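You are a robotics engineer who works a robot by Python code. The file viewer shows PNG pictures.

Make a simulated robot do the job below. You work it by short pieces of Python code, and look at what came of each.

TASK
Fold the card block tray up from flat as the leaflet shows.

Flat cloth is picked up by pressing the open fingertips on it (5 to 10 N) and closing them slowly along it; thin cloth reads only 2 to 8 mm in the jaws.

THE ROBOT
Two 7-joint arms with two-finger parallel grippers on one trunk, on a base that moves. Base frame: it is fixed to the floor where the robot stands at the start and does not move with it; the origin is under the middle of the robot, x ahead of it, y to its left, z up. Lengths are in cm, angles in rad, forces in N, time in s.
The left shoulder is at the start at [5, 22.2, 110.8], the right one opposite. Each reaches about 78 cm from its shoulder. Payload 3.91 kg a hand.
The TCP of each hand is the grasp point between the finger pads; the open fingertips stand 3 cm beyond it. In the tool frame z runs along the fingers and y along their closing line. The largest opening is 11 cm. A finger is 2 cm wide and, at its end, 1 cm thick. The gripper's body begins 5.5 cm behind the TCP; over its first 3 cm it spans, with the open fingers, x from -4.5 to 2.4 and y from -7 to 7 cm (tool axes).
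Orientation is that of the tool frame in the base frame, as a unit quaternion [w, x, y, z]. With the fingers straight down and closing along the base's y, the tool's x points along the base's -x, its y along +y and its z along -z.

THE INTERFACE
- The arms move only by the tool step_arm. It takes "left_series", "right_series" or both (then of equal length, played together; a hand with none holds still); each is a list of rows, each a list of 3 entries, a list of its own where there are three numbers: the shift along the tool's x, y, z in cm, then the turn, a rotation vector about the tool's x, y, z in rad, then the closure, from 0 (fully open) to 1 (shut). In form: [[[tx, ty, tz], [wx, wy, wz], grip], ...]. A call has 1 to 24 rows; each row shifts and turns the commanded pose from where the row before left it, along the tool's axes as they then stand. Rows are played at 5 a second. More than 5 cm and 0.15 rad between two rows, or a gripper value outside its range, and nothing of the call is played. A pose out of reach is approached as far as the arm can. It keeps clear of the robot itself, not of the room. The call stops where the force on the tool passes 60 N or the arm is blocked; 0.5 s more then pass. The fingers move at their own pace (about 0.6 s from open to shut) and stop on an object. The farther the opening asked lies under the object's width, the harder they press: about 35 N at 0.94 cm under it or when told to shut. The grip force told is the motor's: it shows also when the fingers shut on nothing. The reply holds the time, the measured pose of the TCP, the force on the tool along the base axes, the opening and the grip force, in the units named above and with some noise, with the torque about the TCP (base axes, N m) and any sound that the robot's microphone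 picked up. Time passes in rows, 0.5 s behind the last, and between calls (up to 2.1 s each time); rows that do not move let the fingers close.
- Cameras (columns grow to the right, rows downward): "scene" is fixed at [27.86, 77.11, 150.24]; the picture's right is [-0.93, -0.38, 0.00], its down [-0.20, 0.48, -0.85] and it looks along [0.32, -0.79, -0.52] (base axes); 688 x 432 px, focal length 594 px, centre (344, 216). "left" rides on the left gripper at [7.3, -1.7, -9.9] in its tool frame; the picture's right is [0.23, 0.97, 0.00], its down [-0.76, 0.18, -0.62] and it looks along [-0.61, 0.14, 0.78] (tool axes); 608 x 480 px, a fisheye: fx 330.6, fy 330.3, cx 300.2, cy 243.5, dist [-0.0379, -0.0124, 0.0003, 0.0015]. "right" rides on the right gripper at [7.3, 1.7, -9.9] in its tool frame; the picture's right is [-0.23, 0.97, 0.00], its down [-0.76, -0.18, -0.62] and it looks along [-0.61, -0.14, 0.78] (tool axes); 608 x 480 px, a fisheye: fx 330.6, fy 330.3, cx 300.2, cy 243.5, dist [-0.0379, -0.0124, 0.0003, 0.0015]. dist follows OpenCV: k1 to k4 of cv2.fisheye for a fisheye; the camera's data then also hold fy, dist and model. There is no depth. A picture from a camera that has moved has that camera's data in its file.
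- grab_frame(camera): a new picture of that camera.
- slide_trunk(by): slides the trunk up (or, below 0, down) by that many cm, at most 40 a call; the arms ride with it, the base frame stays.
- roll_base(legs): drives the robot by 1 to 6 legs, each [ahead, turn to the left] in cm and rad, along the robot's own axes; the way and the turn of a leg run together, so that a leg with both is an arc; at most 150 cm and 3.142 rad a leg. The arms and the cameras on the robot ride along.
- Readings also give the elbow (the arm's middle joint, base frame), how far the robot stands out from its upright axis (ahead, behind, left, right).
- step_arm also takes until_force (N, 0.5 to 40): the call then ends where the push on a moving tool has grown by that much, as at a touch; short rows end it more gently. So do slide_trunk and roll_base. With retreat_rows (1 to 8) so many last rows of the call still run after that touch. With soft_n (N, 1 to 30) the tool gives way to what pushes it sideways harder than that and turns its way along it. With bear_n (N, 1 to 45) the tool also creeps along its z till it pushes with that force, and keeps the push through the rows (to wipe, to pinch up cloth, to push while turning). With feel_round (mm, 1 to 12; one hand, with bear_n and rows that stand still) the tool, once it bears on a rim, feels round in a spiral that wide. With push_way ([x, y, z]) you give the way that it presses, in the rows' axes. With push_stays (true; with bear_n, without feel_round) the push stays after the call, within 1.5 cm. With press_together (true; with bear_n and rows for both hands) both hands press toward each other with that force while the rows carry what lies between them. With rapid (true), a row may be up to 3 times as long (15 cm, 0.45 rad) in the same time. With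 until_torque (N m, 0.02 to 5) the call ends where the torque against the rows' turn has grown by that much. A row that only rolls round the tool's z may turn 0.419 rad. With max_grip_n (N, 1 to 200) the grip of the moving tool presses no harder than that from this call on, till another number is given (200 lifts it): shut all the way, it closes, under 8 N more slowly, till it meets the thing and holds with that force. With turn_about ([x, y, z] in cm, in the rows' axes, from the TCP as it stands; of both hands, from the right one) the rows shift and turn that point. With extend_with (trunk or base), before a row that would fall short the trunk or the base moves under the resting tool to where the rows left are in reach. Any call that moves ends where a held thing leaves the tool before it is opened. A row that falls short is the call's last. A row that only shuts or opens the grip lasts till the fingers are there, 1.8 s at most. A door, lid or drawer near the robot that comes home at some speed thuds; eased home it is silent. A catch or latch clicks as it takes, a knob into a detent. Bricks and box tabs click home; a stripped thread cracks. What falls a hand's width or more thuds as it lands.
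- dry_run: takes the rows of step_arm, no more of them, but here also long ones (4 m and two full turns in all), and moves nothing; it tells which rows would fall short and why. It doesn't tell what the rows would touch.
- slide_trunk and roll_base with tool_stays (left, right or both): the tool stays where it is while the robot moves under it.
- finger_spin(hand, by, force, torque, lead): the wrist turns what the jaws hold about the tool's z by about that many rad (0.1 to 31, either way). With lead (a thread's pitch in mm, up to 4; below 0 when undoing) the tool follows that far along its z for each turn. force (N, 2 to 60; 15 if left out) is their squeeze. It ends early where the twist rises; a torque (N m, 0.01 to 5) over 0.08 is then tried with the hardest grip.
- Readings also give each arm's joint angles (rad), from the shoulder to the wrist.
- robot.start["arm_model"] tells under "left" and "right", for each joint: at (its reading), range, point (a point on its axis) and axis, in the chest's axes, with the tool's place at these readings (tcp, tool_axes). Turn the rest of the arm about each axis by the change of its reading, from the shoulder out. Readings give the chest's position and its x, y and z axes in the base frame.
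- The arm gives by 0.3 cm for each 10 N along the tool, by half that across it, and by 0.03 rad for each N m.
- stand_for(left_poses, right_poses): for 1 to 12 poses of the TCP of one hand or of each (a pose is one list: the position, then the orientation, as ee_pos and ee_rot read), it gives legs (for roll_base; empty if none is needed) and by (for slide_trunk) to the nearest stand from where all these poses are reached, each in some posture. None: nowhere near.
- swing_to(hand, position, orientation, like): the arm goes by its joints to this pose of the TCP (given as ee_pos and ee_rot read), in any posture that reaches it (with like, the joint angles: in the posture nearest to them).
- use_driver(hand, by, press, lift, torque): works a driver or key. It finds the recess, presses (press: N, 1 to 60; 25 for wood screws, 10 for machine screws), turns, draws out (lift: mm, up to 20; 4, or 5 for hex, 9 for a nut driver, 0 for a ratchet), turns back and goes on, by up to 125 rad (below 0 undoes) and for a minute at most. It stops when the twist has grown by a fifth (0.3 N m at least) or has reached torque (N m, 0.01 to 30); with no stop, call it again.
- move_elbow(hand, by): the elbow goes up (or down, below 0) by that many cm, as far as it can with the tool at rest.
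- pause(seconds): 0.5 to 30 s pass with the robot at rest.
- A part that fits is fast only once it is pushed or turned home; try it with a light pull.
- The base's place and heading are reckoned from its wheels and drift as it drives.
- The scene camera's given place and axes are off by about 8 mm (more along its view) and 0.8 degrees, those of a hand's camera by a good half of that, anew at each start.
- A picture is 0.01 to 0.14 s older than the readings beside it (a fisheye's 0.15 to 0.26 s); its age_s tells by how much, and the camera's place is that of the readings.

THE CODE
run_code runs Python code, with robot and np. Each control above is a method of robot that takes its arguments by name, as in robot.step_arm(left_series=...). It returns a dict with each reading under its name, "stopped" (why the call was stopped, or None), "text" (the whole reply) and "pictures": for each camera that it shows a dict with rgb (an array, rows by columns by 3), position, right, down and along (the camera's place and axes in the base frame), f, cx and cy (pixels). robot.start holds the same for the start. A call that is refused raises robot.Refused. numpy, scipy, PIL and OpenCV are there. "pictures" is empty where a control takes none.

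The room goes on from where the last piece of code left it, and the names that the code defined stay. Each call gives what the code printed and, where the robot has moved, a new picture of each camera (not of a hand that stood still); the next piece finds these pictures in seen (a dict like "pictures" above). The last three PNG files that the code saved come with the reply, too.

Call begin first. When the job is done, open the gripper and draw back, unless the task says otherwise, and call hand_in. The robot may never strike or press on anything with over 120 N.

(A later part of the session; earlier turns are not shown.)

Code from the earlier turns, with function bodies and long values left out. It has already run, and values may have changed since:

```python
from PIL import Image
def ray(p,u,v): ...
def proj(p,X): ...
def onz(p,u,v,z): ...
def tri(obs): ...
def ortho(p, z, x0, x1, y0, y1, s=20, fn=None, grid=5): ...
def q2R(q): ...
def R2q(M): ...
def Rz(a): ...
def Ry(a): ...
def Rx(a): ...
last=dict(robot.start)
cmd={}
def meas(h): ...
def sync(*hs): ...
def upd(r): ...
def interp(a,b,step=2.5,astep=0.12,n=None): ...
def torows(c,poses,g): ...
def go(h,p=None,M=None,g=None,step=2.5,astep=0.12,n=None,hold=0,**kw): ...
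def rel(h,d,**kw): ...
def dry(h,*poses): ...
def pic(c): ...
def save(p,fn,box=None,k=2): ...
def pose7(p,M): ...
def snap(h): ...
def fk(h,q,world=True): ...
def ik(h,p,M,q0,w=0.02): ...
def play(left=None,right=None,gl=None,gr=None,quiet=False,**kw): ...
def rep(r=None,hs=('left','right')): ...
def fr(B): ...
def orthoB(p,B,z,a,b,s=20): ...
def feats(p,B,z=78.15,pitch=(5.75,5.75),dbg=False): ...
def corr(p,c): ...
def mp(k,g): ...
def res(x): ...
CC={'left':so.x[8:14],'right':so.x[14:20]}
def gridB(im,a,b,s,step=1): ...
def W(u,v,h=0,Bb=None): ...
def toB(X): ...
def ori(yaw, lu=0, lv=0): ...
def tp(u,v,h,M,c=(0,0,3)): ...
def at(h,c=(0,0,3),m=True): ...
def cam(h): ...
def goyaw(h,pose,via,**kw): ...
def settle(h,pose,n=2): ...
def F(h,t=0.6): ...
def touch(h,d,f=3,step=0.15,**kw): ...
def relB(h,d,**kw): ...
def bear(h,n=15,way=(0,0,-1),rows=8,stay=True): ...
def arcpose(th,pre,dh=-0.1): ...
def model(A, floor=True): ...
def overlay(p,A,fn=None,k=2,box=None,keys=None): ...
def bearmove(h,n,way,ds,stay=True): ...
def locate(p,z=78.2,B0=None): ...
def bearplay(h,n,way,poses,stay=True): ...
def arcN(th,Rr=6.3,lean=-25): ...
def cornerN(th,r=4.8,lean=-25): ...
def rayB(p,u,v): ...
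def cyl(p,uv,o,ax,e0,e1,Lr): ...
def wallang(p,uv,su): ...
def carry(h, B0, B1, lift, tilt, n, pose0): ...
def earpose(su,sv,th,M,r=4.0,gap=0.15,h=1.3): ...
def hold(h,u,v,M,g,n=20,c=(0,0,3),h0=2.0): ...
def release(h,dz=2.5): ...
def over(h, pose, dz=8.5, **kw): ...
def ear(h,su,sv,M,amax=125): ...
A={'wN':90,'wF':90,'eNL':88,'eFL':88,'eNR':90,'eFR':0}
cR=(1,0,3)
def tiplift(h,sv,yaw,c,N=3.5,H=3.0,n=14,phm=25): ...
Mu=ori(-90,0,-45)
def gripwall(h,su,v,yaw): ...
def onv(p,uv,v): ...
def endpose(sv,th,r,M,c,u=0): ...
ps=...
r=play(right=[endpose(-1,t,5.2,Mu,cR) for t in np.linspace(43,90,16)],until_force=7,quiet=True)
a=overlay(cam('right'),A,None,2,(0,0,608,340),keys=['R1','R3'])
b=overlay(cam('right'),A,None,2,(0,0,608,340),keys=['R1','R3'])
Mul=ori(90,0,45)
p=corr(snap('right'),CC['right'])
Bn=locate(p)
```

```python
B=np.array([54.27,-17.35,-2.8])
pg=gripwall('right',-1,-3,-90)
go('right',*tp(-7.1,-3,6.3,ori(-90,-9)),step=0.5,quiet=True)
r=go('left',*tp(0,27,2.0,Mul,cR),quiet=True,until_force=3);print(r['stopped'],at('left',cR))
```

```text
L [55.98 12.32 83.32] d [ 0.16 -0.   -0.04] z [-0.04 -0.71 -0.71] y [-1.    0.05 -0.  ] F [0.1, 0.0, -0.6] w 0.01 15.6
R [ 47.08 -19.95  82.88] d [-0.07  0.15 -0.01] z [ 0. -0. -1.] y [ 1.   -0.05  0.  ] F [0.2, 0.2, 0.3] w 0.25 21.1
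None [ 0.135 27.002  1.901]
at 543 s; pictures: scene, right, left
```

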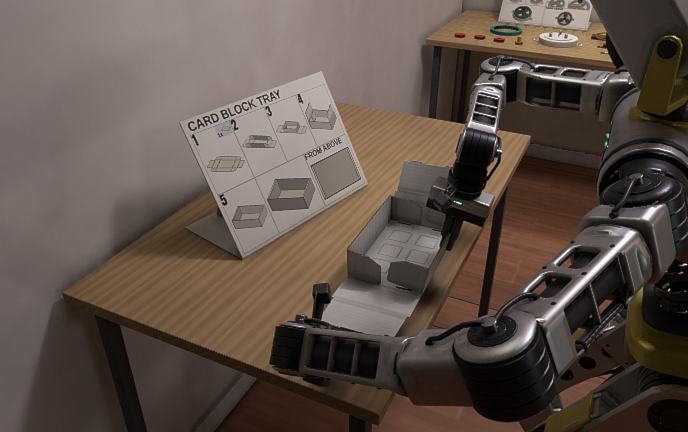

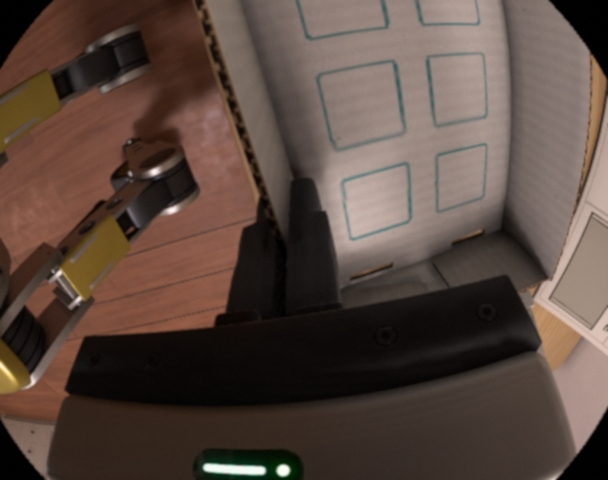

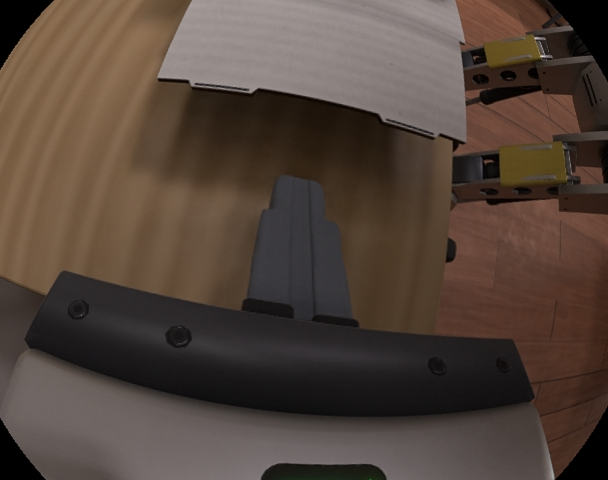

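```python
p=cam('left');e=[onv(p,uv,24.35) for uv in [(159,78),(466,141),(315,100)]];print(e)
assert e[2][2]>2.8
r=go('left',*tp(0,22.4,2.0,Mul,cR),quiet=True,until_force=4,step=0.4);assert not r['stopped']
r=go('right',*pg,step=0.4,quiet=True,until_force=6);print(r['stopped'],F('left'),F('right'))
ps=[endpose(1,t,r_,Mul,cR) for t,r_ in zip(np.linspace(12,85,24),np.r_[np.linspace(11.1,9.8,12),[9.8]*12])]
r=play(left=ps,until_force=7,quiet=True);print(r['stopped'],F('left',1),F('right'))
assert not r['stopped']
A.update(L1=81,L2=6,L3=6)
a=overlay(cam('left'),A,None,2,(0,0,608,340),keys=['L1','L3'])
play(left=[endpose(1,t,9.8,Mul,cR) for t in np.linspace(80,38,8)],quiet=True)
A.update(L1=50,L2=0,L3=0)
b=overlay(cam('left'),A,None,2,(0,0,608,340),keys=['L1','L3'])
Image.fromarray(np.vstack([a,b])).save('a.png');print(F('left'))
```

```text
[array([ 6.77, 24.35,  4.05]), array([-6.18, 24.35,  4.71]), array([ 0.4 , 24.35,  4.19])]
None [-0.1 -0.3 -0.6] [-0.2 -0.5  0.1]
None [ 0.4  1.3 -0.4] [ 0.3 -1.3 -0.6]
[ 0.1 -0.2 -0.5]
at 560 s; pictures: scene, right, left, a.png
```

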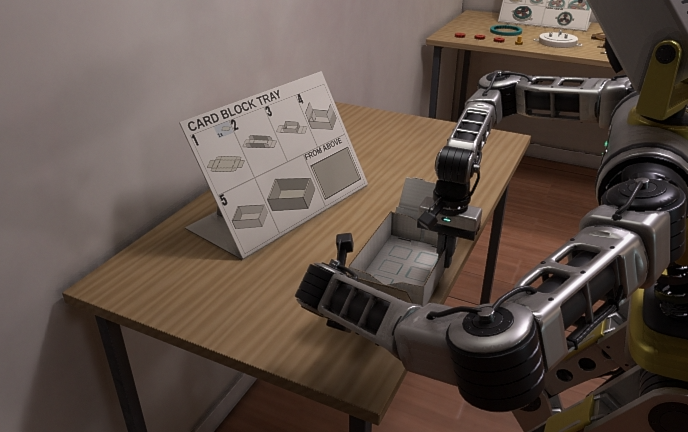

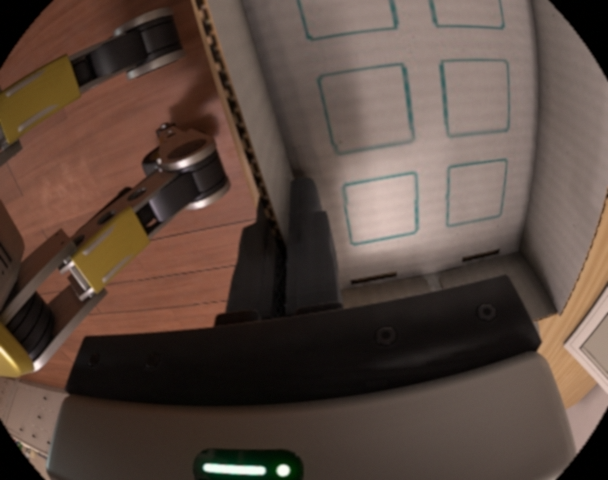

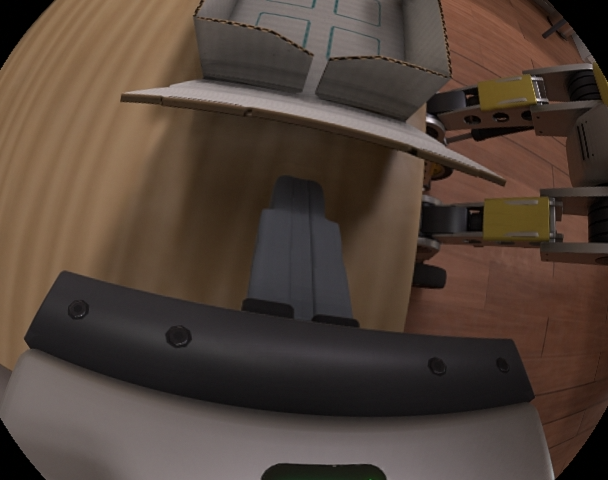

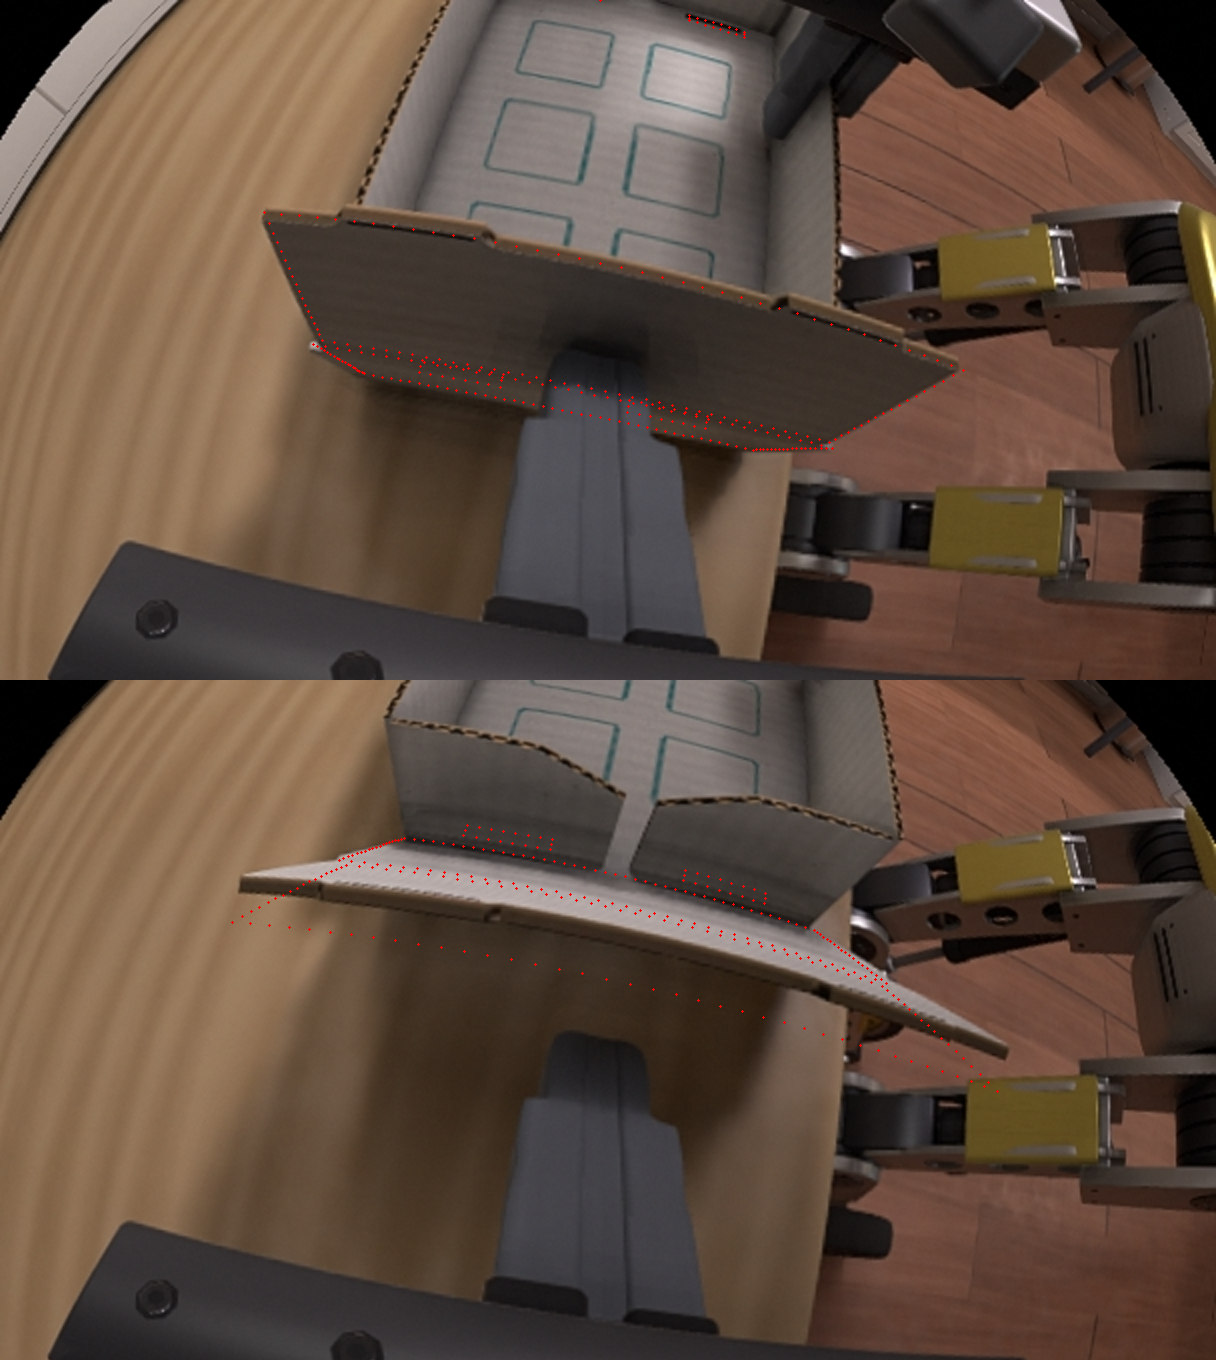

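```python
sync('left')
play(left=interp(cmd['left'],(cmd['left'][0]+fr(B)[1]@np.array([3,0,0]),cmd['left'][1]),n=8),right=interp(cmd['right'],(cmd['right'][0]+fr(B)[1]@np.array([3,0,0.05]),cmd['right'][1]),n=8),quiet=True)
B[:2]=W(3,0)[:2]
play(right=[cmd['right']]*3,gr=0.65,quiet=True);sync()
relB('right',[0,0,8],quiet=True)
go('right',*tp(-2,-2,16,ori(-90)),quiet=True)
p=corr(snap('right'),CC['right']);Bn=locate(p);print(B,Bn)
if Bn[1]>=4: B=Bn[0]
go('right',*tp(0,-24,16,ori(-90,0,-20),cR),g=1,quiet=True)
go('right',*endpose(-1,35,13,Mu,cR),quiet=True)
r=play(left=interp(cmd['left'],endpose(1,40,5.2,Mul,cR),n=10),right=interp(cmd['right'],endpose(-1,40,5.2,Mu,cR),n=10),until_force=4,quiet=True);assert not r['stopped']
ts=np.linspace(45,90,16)
r=play(left=[endpose(1,t,5.2,Mul,cR) for t in ts],right=[endpose(-1,t,5.2,Mu,cR) for t in ts],until_force=7)
print(F('left',3),F('right'),at('left',cR),at('right',cR))
A.update(L1=90,R1=90)
a=overlay(cam('left'),A,None,2,(0,0,608,300),keys=['L1','L3']);b=overlay(cam('right'),A,None,2,(0,0,608,300),keys=['R1','R3'])
Image.fromarray(np.vstack([a,b])).save('a.png')
```

```text
[ 57.266 -17.497  -2.8  ] (array([ 57.403, -17.398,  -2.618]), 6, np.float64(0.2368569090317493))
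L [57.96 -2.95 84.71] d [-0.11  0.24 -0.  ] z [-0.03 -0.7  -0.71] y [-1.    0.05 -0.  ] F [-0.2, 4.5, -0.8] w 0.01 15.8
R [ 56.78 -31.82  84.67] d [ 0.05 -0.21 -0.04] z [ 0.04  0.7  -0.71] y [ 1.   -0.05  0.  ] F [-0.8, -4.4, 0.0] w 0.0 14.8
[-0.2  6.1 -0.8] [ 0.9 -5.3  0.3] [-0.074 11.617  5.357] [  0.068 -11.625   5.29 ]
at 580 s; pictures: scene, right, left, a.png
```

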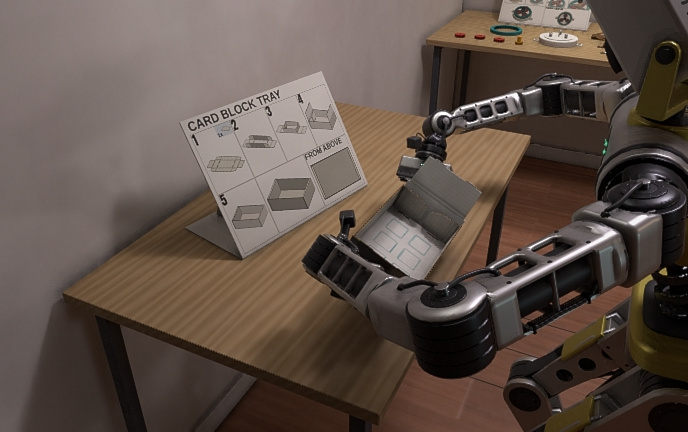

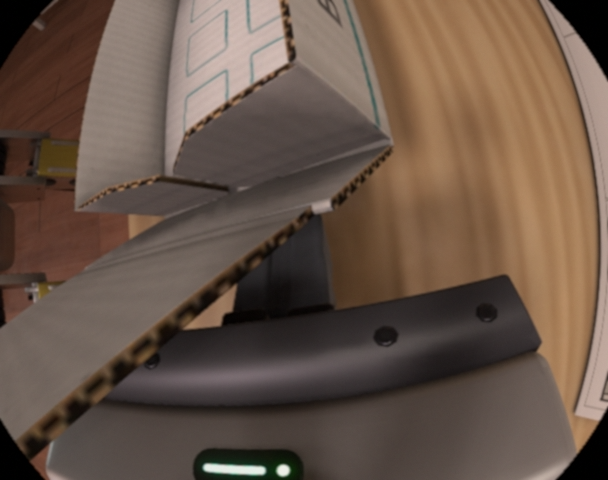

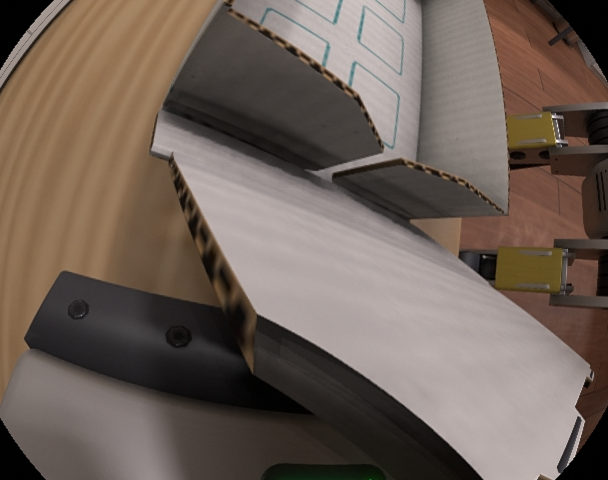

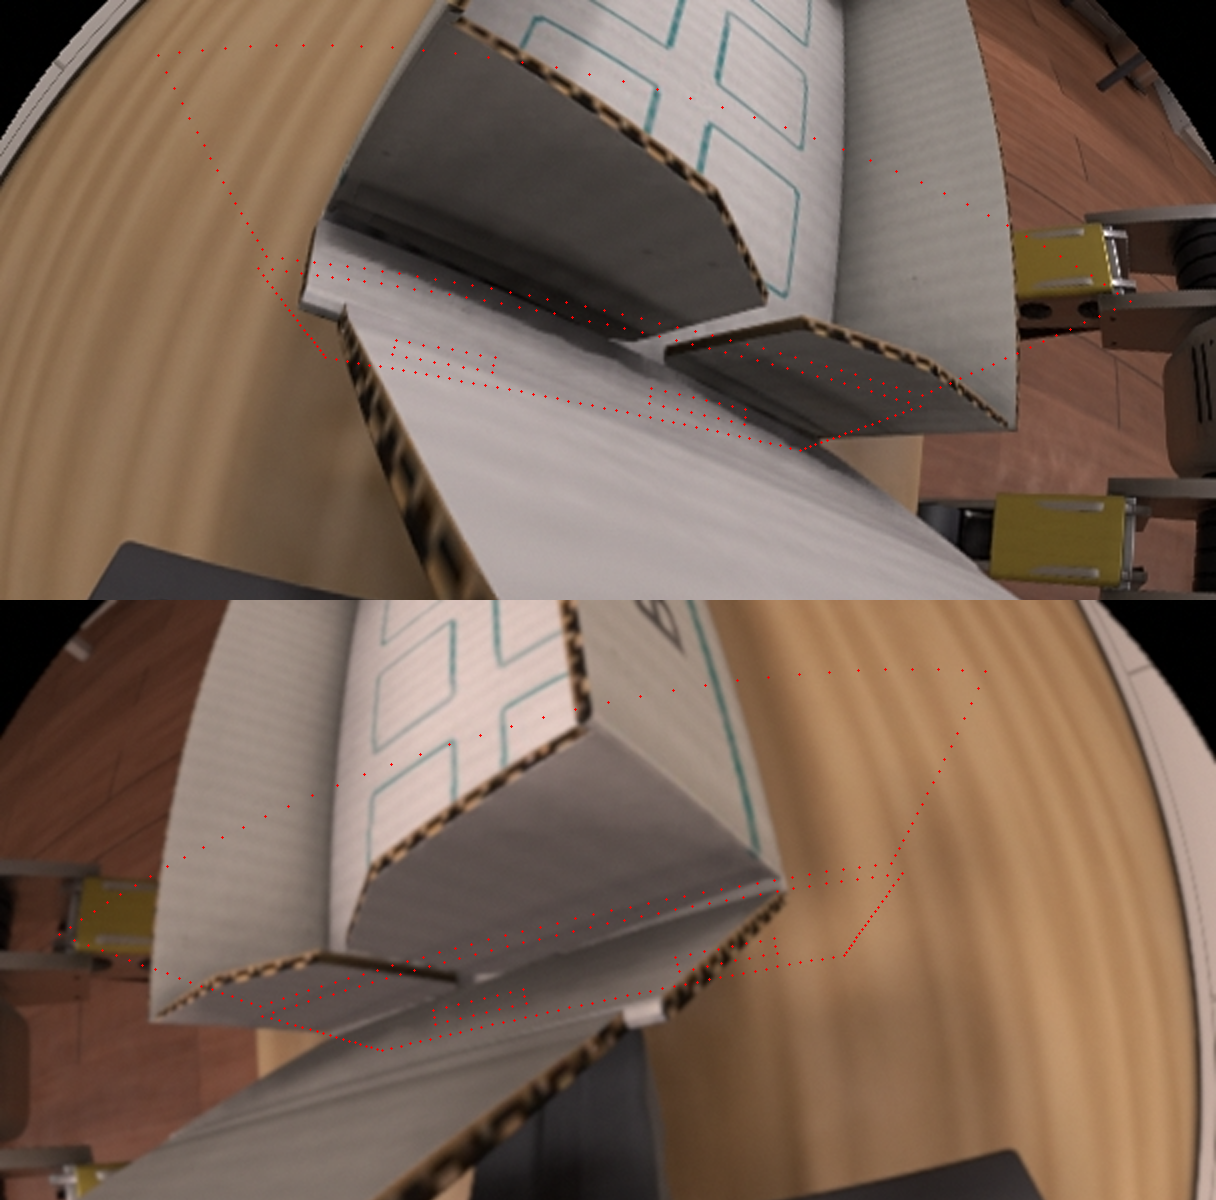

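```python
ts=np.linspace(89,70,20)
r=play(left=[endpose(1,t,5.2,Mul,cR) for t in ts],right=[endpose(-1,t,5.2,Mu,cR) for t in ts],until_force=7)
save(pic('scene'),'a.png',(280,120,540,360),4)
```

```text
L [58.08 -1.44 84.35] d [-0.07 -0.02  0.  ] z [-0.04 -0.71 -0.71] y [-1.    0.06 -0.  ] F [1.1, 0.8, -0.5] w 0.01 15.9
R [ 56.62 -33.28  84.38] d [-0.03  0.1   0.03] z [ 0.04  0.7  -0.71] y [ 1.   -0.05  0.  ] F [-1.2, -0.3, 0.0] w 0.0 15.1
at 585 s; pictures: scene, right, left, a.png
```

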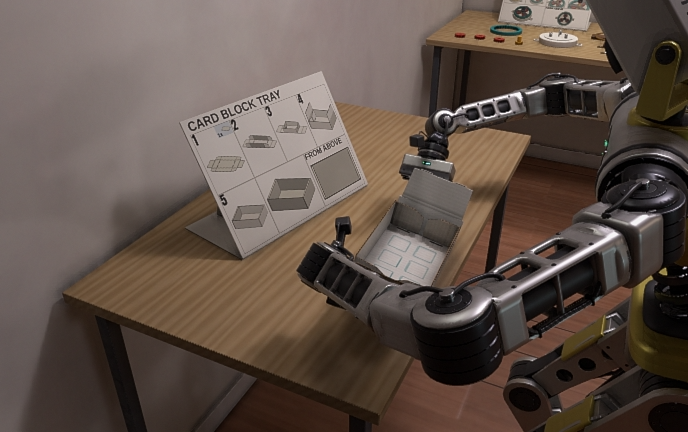

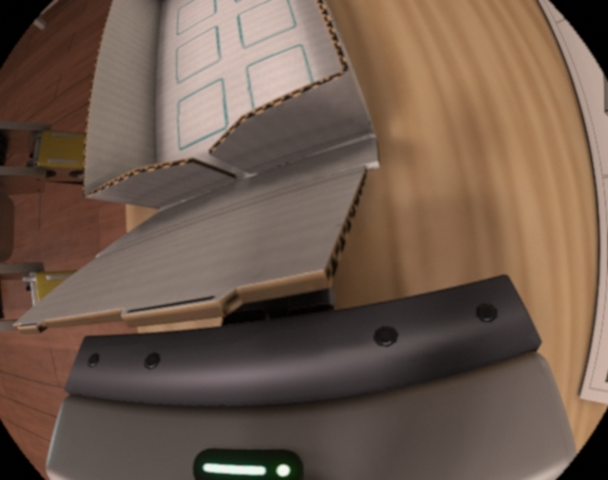

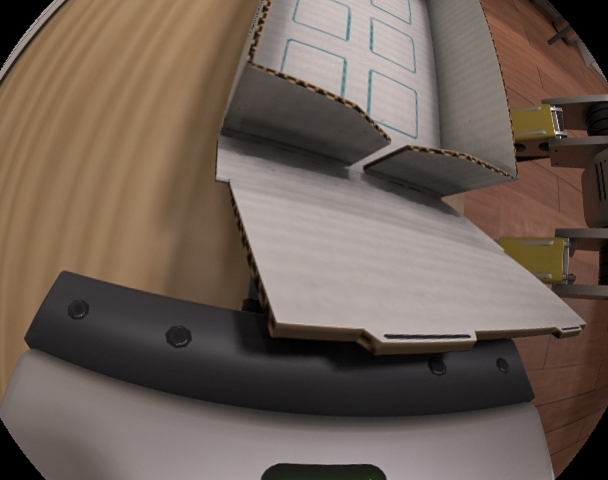

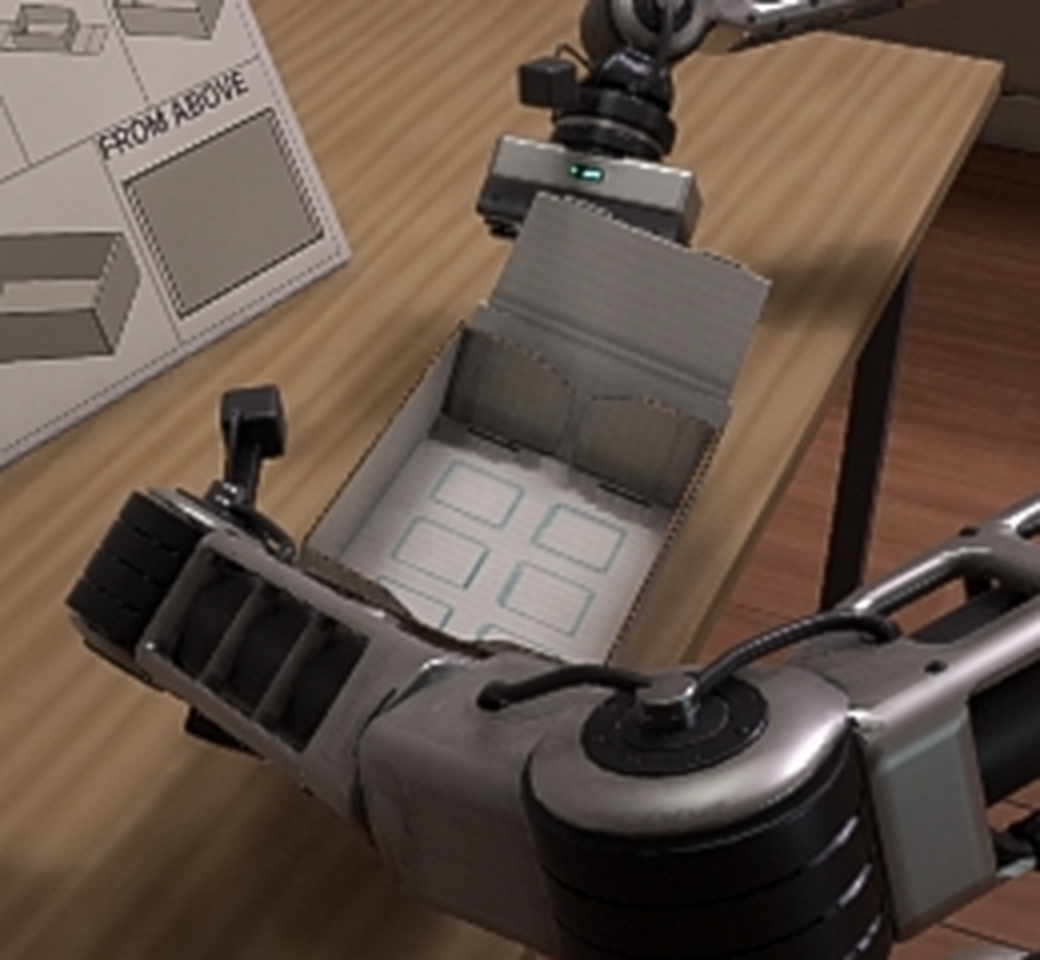

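```python
ts=np.linspace(69,40,24)
r=play(left=[endpose(1,t,5.2,Mul,cR) for t in ts],right=[endpose(-1,t,5.2,Mu,cR) for t in ts],until_force=7)
A.update(L1=58,R1=62)
a=overlay(cam('left'),A,None,2,(0,0,608,300));b=overlay(cam('right'),A,None,2,(0,0,608,300))
Image.fromarray(np.vstack([a,b])).save('a.png')
```

```text
L [58.26  0.82 82.96] d [0.01 0.08 0.22] z [-0.04 -0.71 -0.71] y [-1.    0.06 -0.  ] F [-0.3, 0.3, 0.2] w 0.01 15.6
R [ 56.59 -35.56  82.85] d [ 0.04 -0.02  0.11] z [ 0.04  0.7  -0.71] y [ 1.   -0.05  0.  ] F [0.7, -0.5, 0.9] w 0.0 15.0
at 590 s; pictures: scene, right, left, a.png
```

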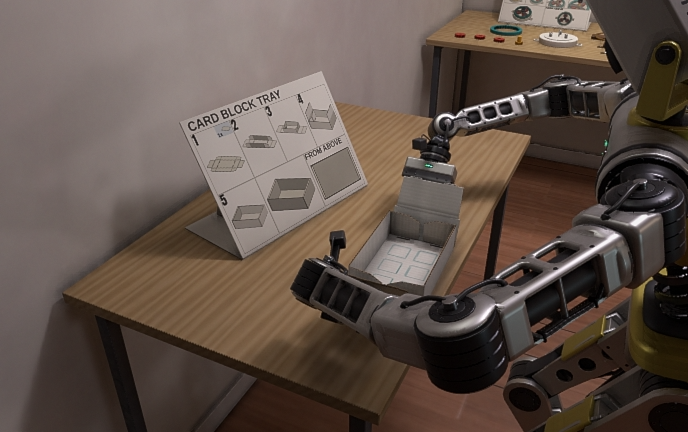

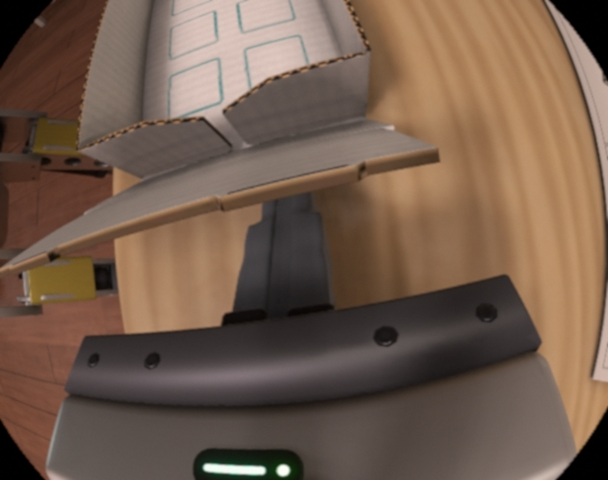

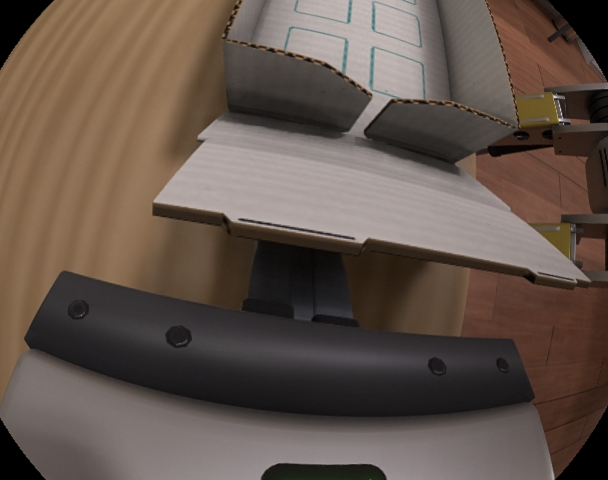

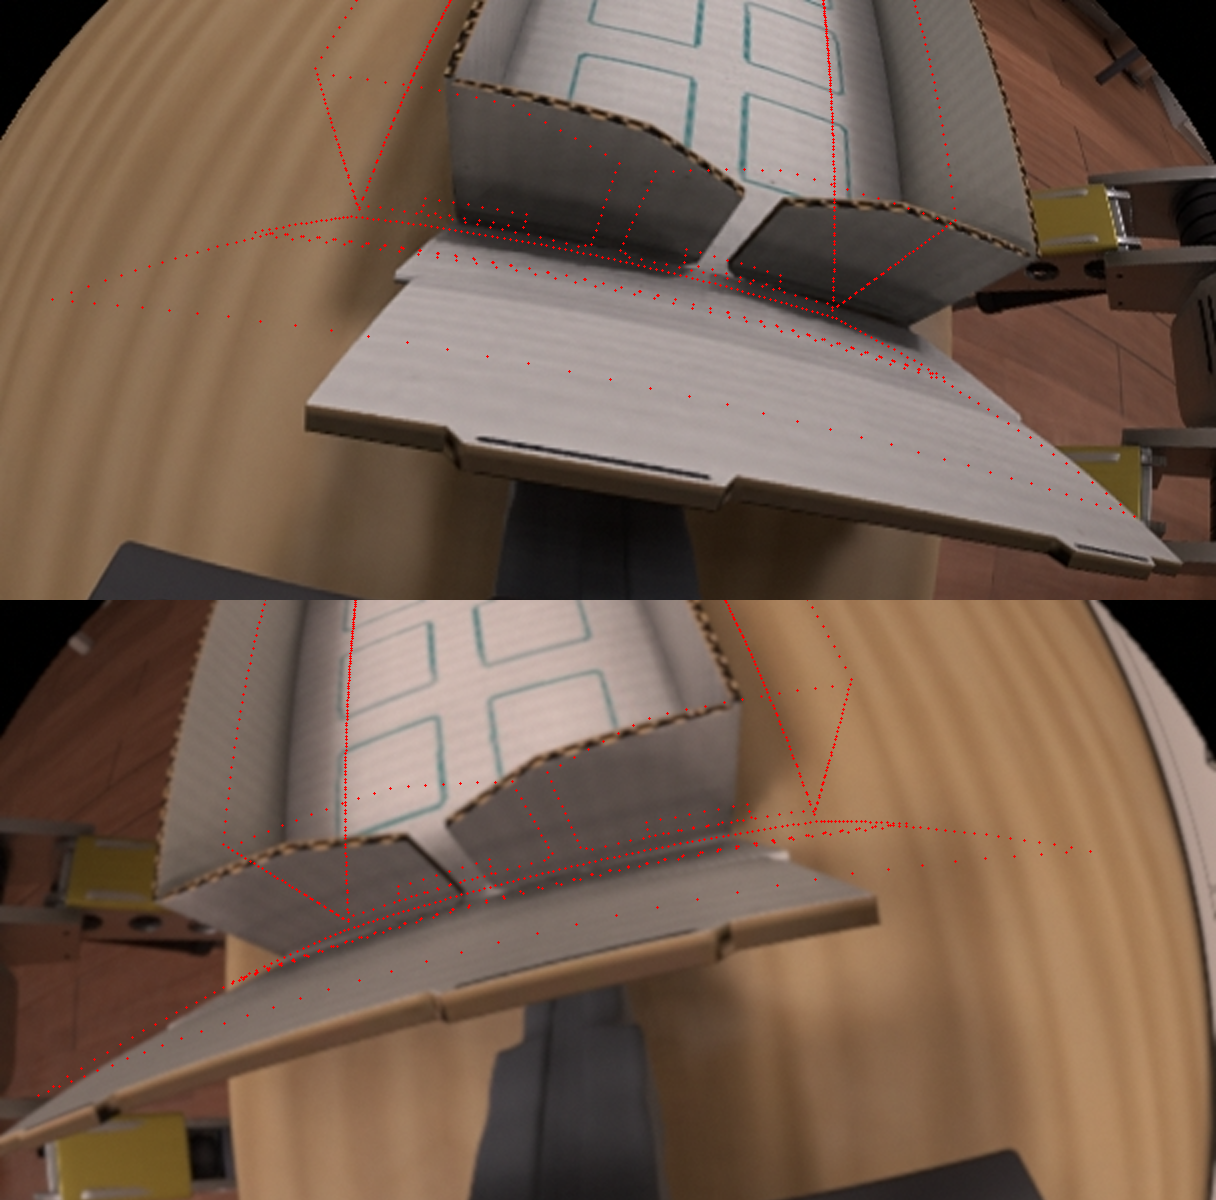

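```python
relB('right',[0,-8,4],quiet=True);relB('right',[0,-1,9],quiet=True)
go('right',*tp(-2,-14,17,ori(-45)),quiet=True)
go('right',*tp(-2.3,-3,15,ori(0)),quiet=True)
go('right',*tp(-2.3,-3,9,ori(0)),quiet=True)
B0=B.copy();B0[:2]=W(-2.3,0)[:2]
p=corr(snap('right'),CC['right']);Bn=locate(p,B0=B0);print(Bn,locate(cam('left'),B0=B0))
B=Bn[0]
overlay(p,A,'a.png')
```

```text
(array([ 54.494, -17.72 ,  -1.639]), 7, np.float64(0.4537307498380697)) (array([ 54.588, -17.792,  -1.453]), 2, np.float64(0.18902076984386745))
at 598 s; pictures: scene, right, a.png
```

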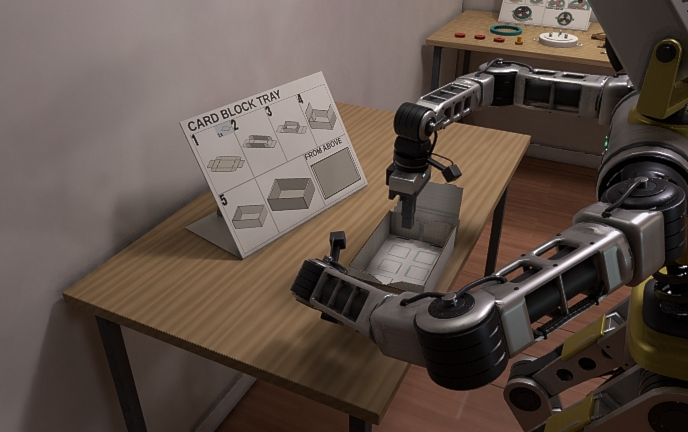

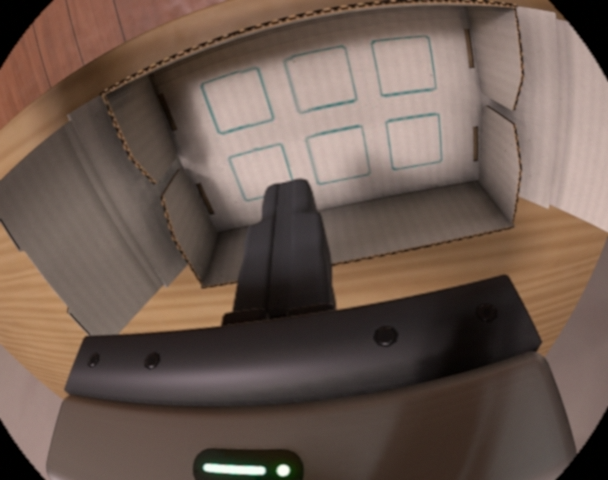

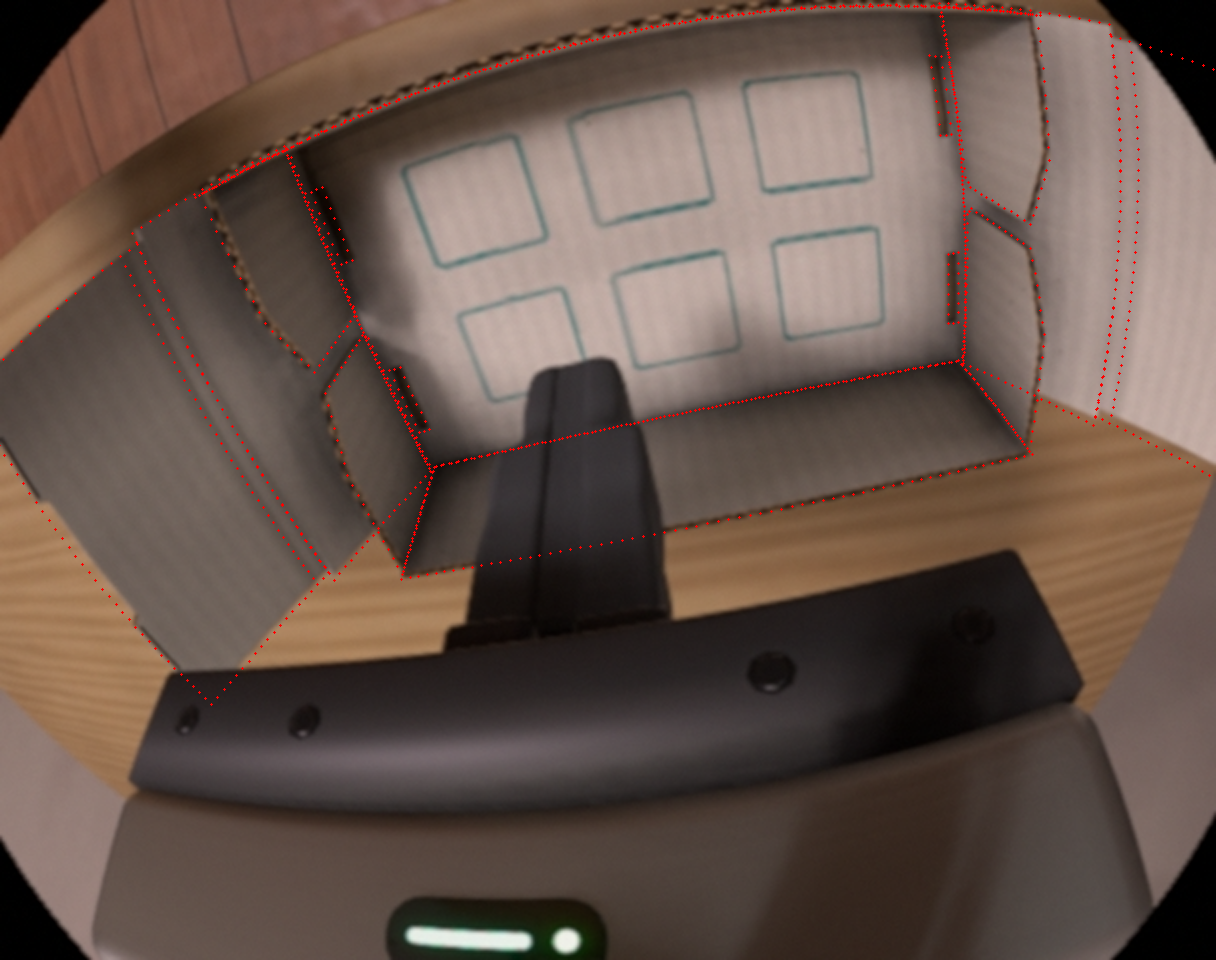

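```python
B=np.array([54.52,-17.74,-1.6])
hold('right',0,-4.6,ori(0,0,-10),1,n=25)
Mul=ori(90,0,45);sync('left')
r=go('left',*endpose(1,40,5.2,Mul,cR),until_force=4,quiet=True);assert not r['stopped']
r=play(left=[endpose(1,t,5.2,Mul,cR) for t in np.linspace(44,90,16)],until_force=7,quiet=True);print(r['stopped'],F('left',3),at('left',cR))
A.update(L1=90)
a=overlay(cam('left'),A,None,2,(0,0,608,300),keys=['L1','L3']);b=overlay(cam('right'),A,None,2,(0,0,608,300),keys=['L1','L3','floor','wN','wF'])
Image.fromarray(np.vstack([a,b])).save('a.png')
```

```text
hold [-0.166 -4.587  0.346] [-4.3 -5.7 25.8]
None [ 0.4  2.2 -0.8] [ 0.117 11.593  5.421]
at 617 s; pictures: scene, right, left, a.png
```

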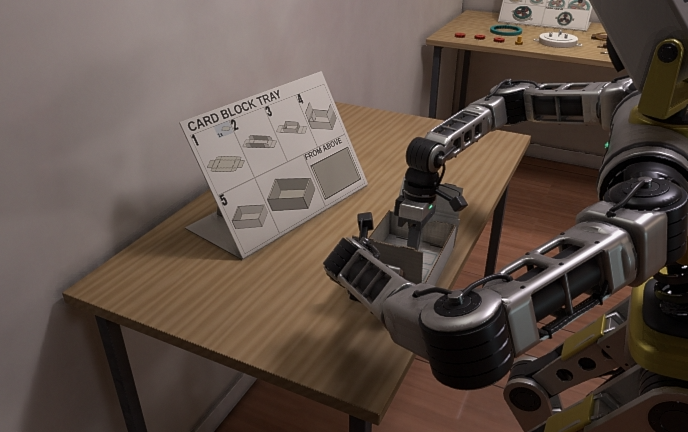

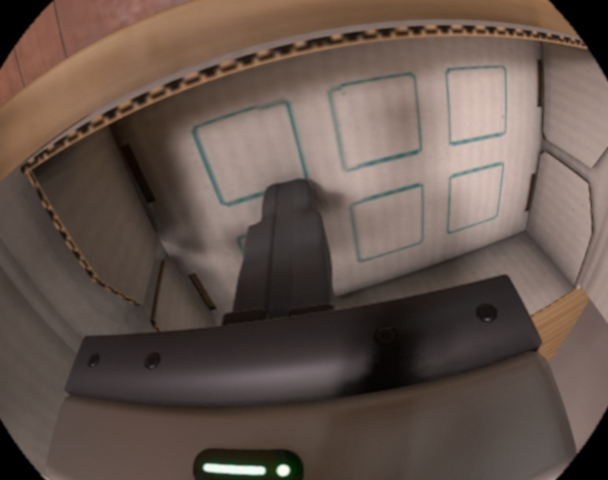

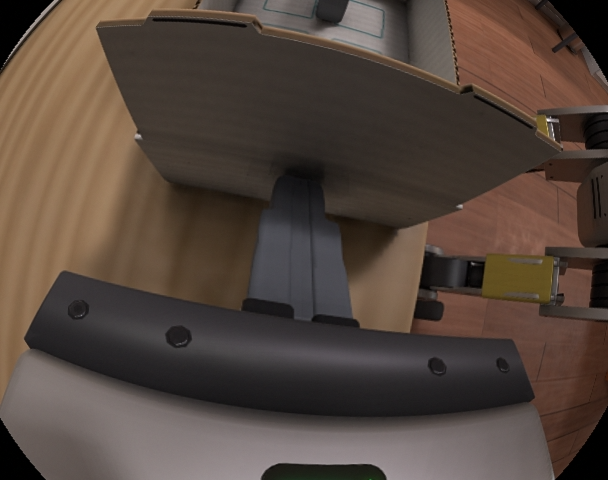

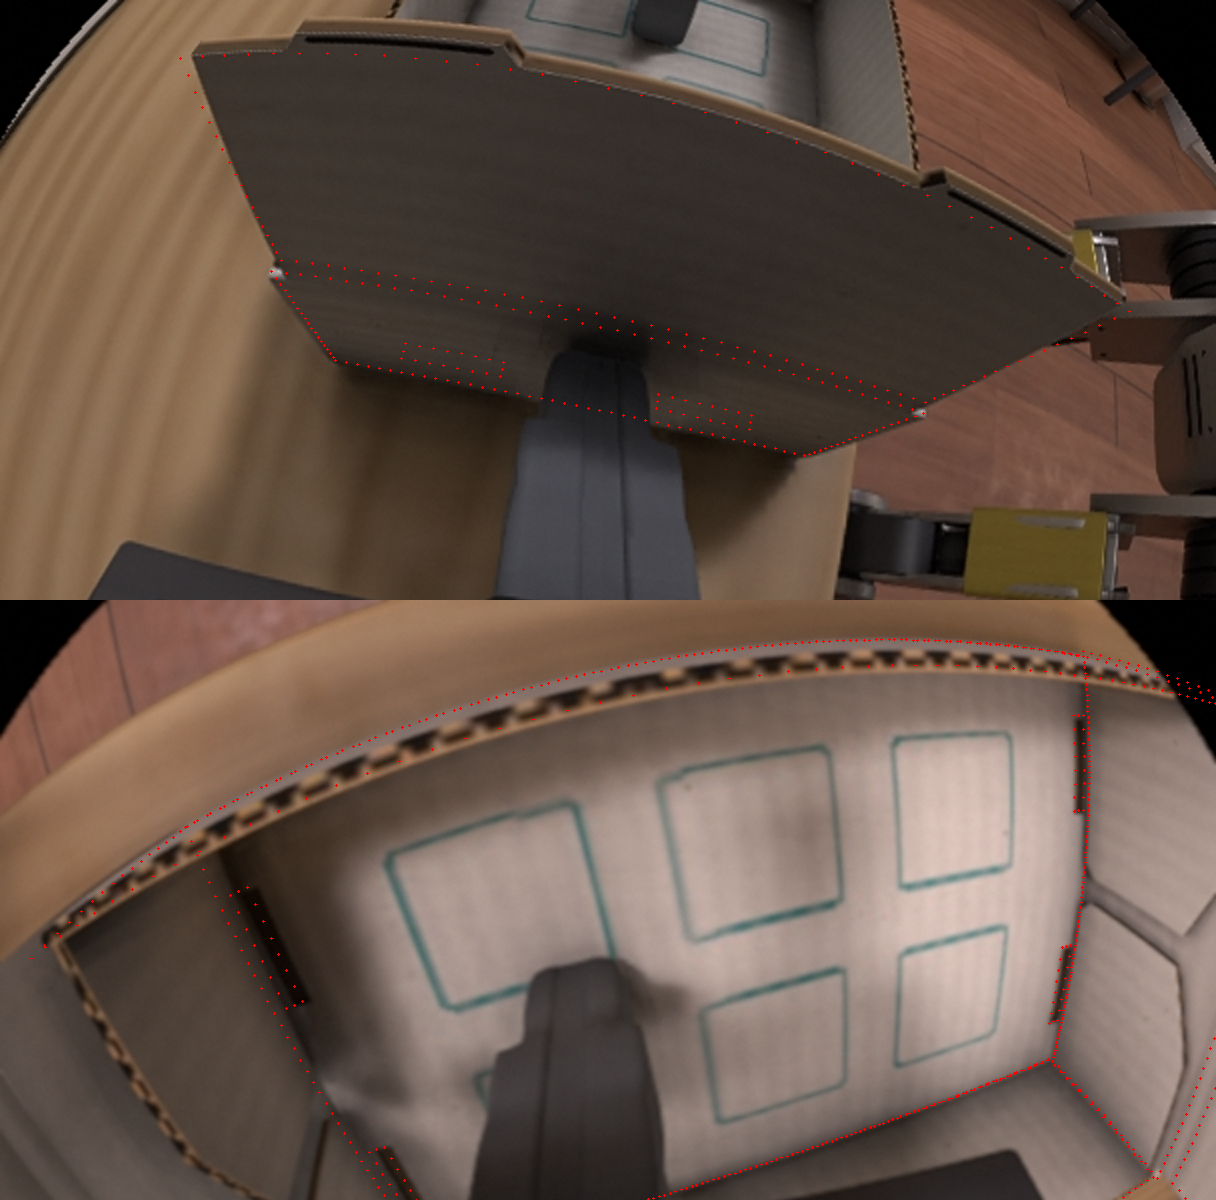

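```python
play(left=[endpose(1,t,5.2,Mul,cR) for t in np.linspace(85,40,8)],quiet=True)
relB('left',[0,9,4],quiet=True)
def gw(w): return float(np.clip(1-w/11.,0,1))
def fpose(sv,v,h,w,lam,corner,u=0):
    # corner: 'lead' = inner finger's outer tip corner, 'pad' = inner finger's pad corner
    M=ori(0,0,sv*lam);y=-sv*(w/2+(1 if corner=='lead' else 0))
    return tp(u,sv*v,h,M,(0,y,3))
def flappt(beta,r=4.3,share=0.5):
    g=np.radians(np.clip(beta*share,0,90));b=np.radians(beta)
    v3=11.25-0.65*np.sin(g);h3=6.5+0.65*np.cos(g)
    return v3-r*np.sin(b)+0.15*np.cos(b),h3+r*np.cos(b)+0.15*np.sin(b)
def wallpt(th,r=11.3):
    t=np.radians(th);return 11.25+r*np.cos(t)+0.15*np.sin(t),0.15+r*np.sin(t)-0.15*np.cos(t)
W0=5.5
go('left',*tp(0,25,10,ori(45,0,30)),g=gw(W0),quiet=True)
go('left',*fpose(1,*wallpt(48,11.0),W0,20,'lead'),quiet=True,until_force=3)
A.update(L1=61)
overlay(cam('left'),A,'a.png',2,(0,0,608,340),keys=['L1','L3','floor']);rep()
```

```text
L [55.48  5.56 87.74] d [0.31 0.04 0.03] z [-0.01 -0.34 -0.94] y [ 0.03  0.94 -0.34] F [0.0, 0.0, 0.5] w 5.54 0.2
R [ 54.23 -22.81  81.25] d [0.04 0.03 0.  ] z [ 0.01  0.18 -0.98] y [0.02 0.98 0.18] F [-3.5, -4.7, 25.7] w 0.0 14.9
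at 624 s; pictures: scene, left, a.png
```

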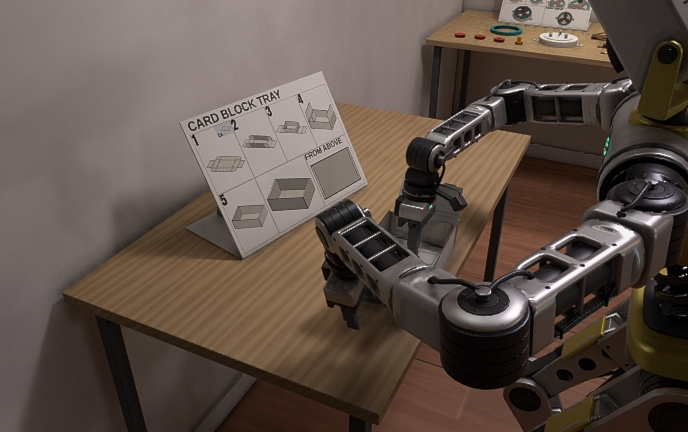

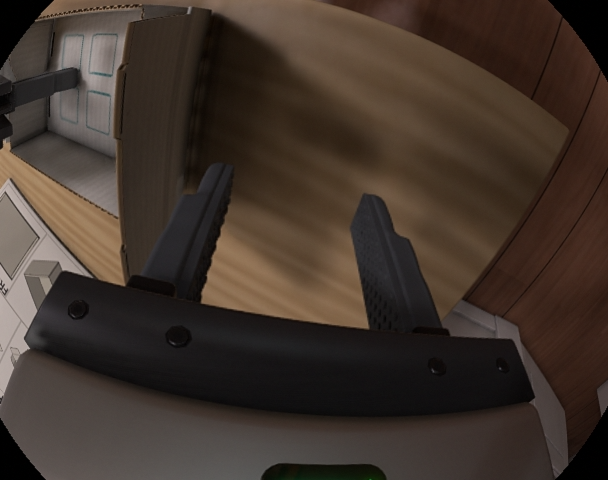

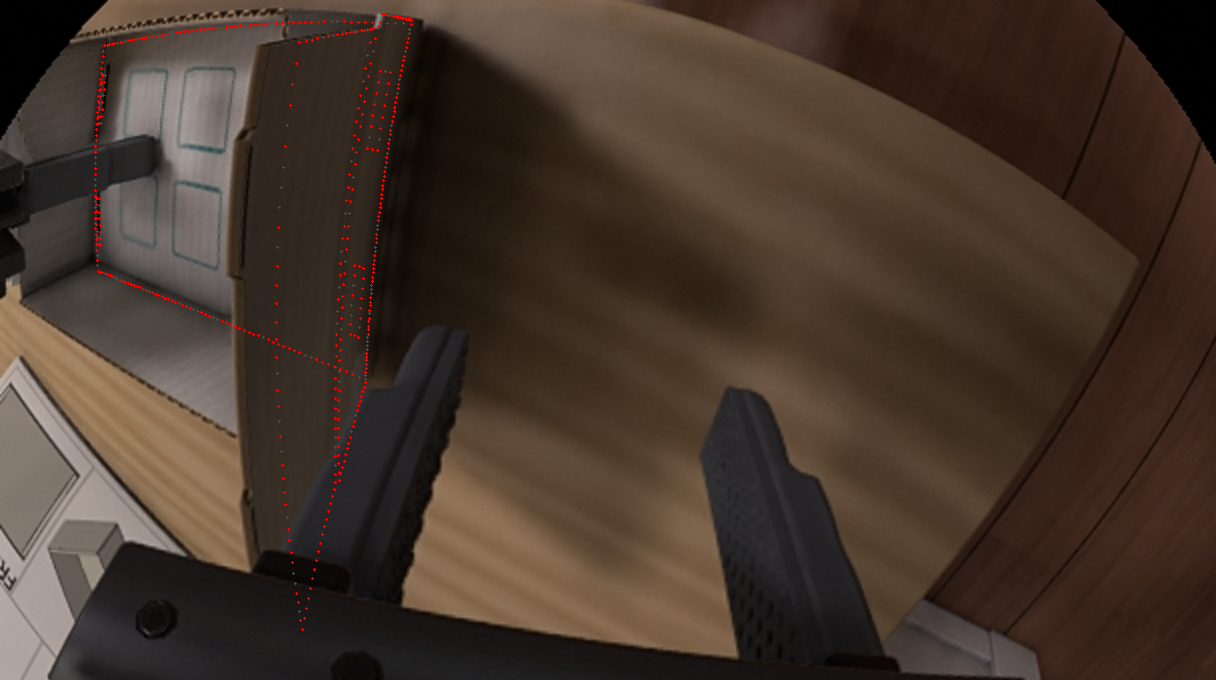

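```python
sync('left')
ps=[fpose(1,*wallpt(t),W0,20,'lead') for t in np.linspace(54,90,10)]+[fpose(1,*flappt(b),W0,20,'lead') for b in np.linspace(4,45,12)]
r=play(left=ps,until_force=9,quiet=True);print(r['stopped'],F('left'),F('right'))
A.update(L1=90,L2=22,L3=23)
overlay(cam('left'),A,'a.png',2,(0,0,608,340),keys=['L1','L2','L3','floor']);rep()
```

```text
None [0.7 1.3 2.4] [-3.5 -3.3 25.2]
L [54.77 -5.1  89.85] d [-0.1   0.03  0.12] z [-0.01 -0.35 -0.94] y [ 0.02  0.94 -0.35] F [-0.8, 1.0, 1.7] w 5.52 0.0
R [ 54.24 -22.8   81.25] d [0.05 0.04 0.  ] z [ 0.01  0.17 -0.98] y [0.02 0.98 0.17] F [-3.6, -3.2, 25.2] w 0.0 15.3
at 631 s; pictures: scene, left, a.png
```

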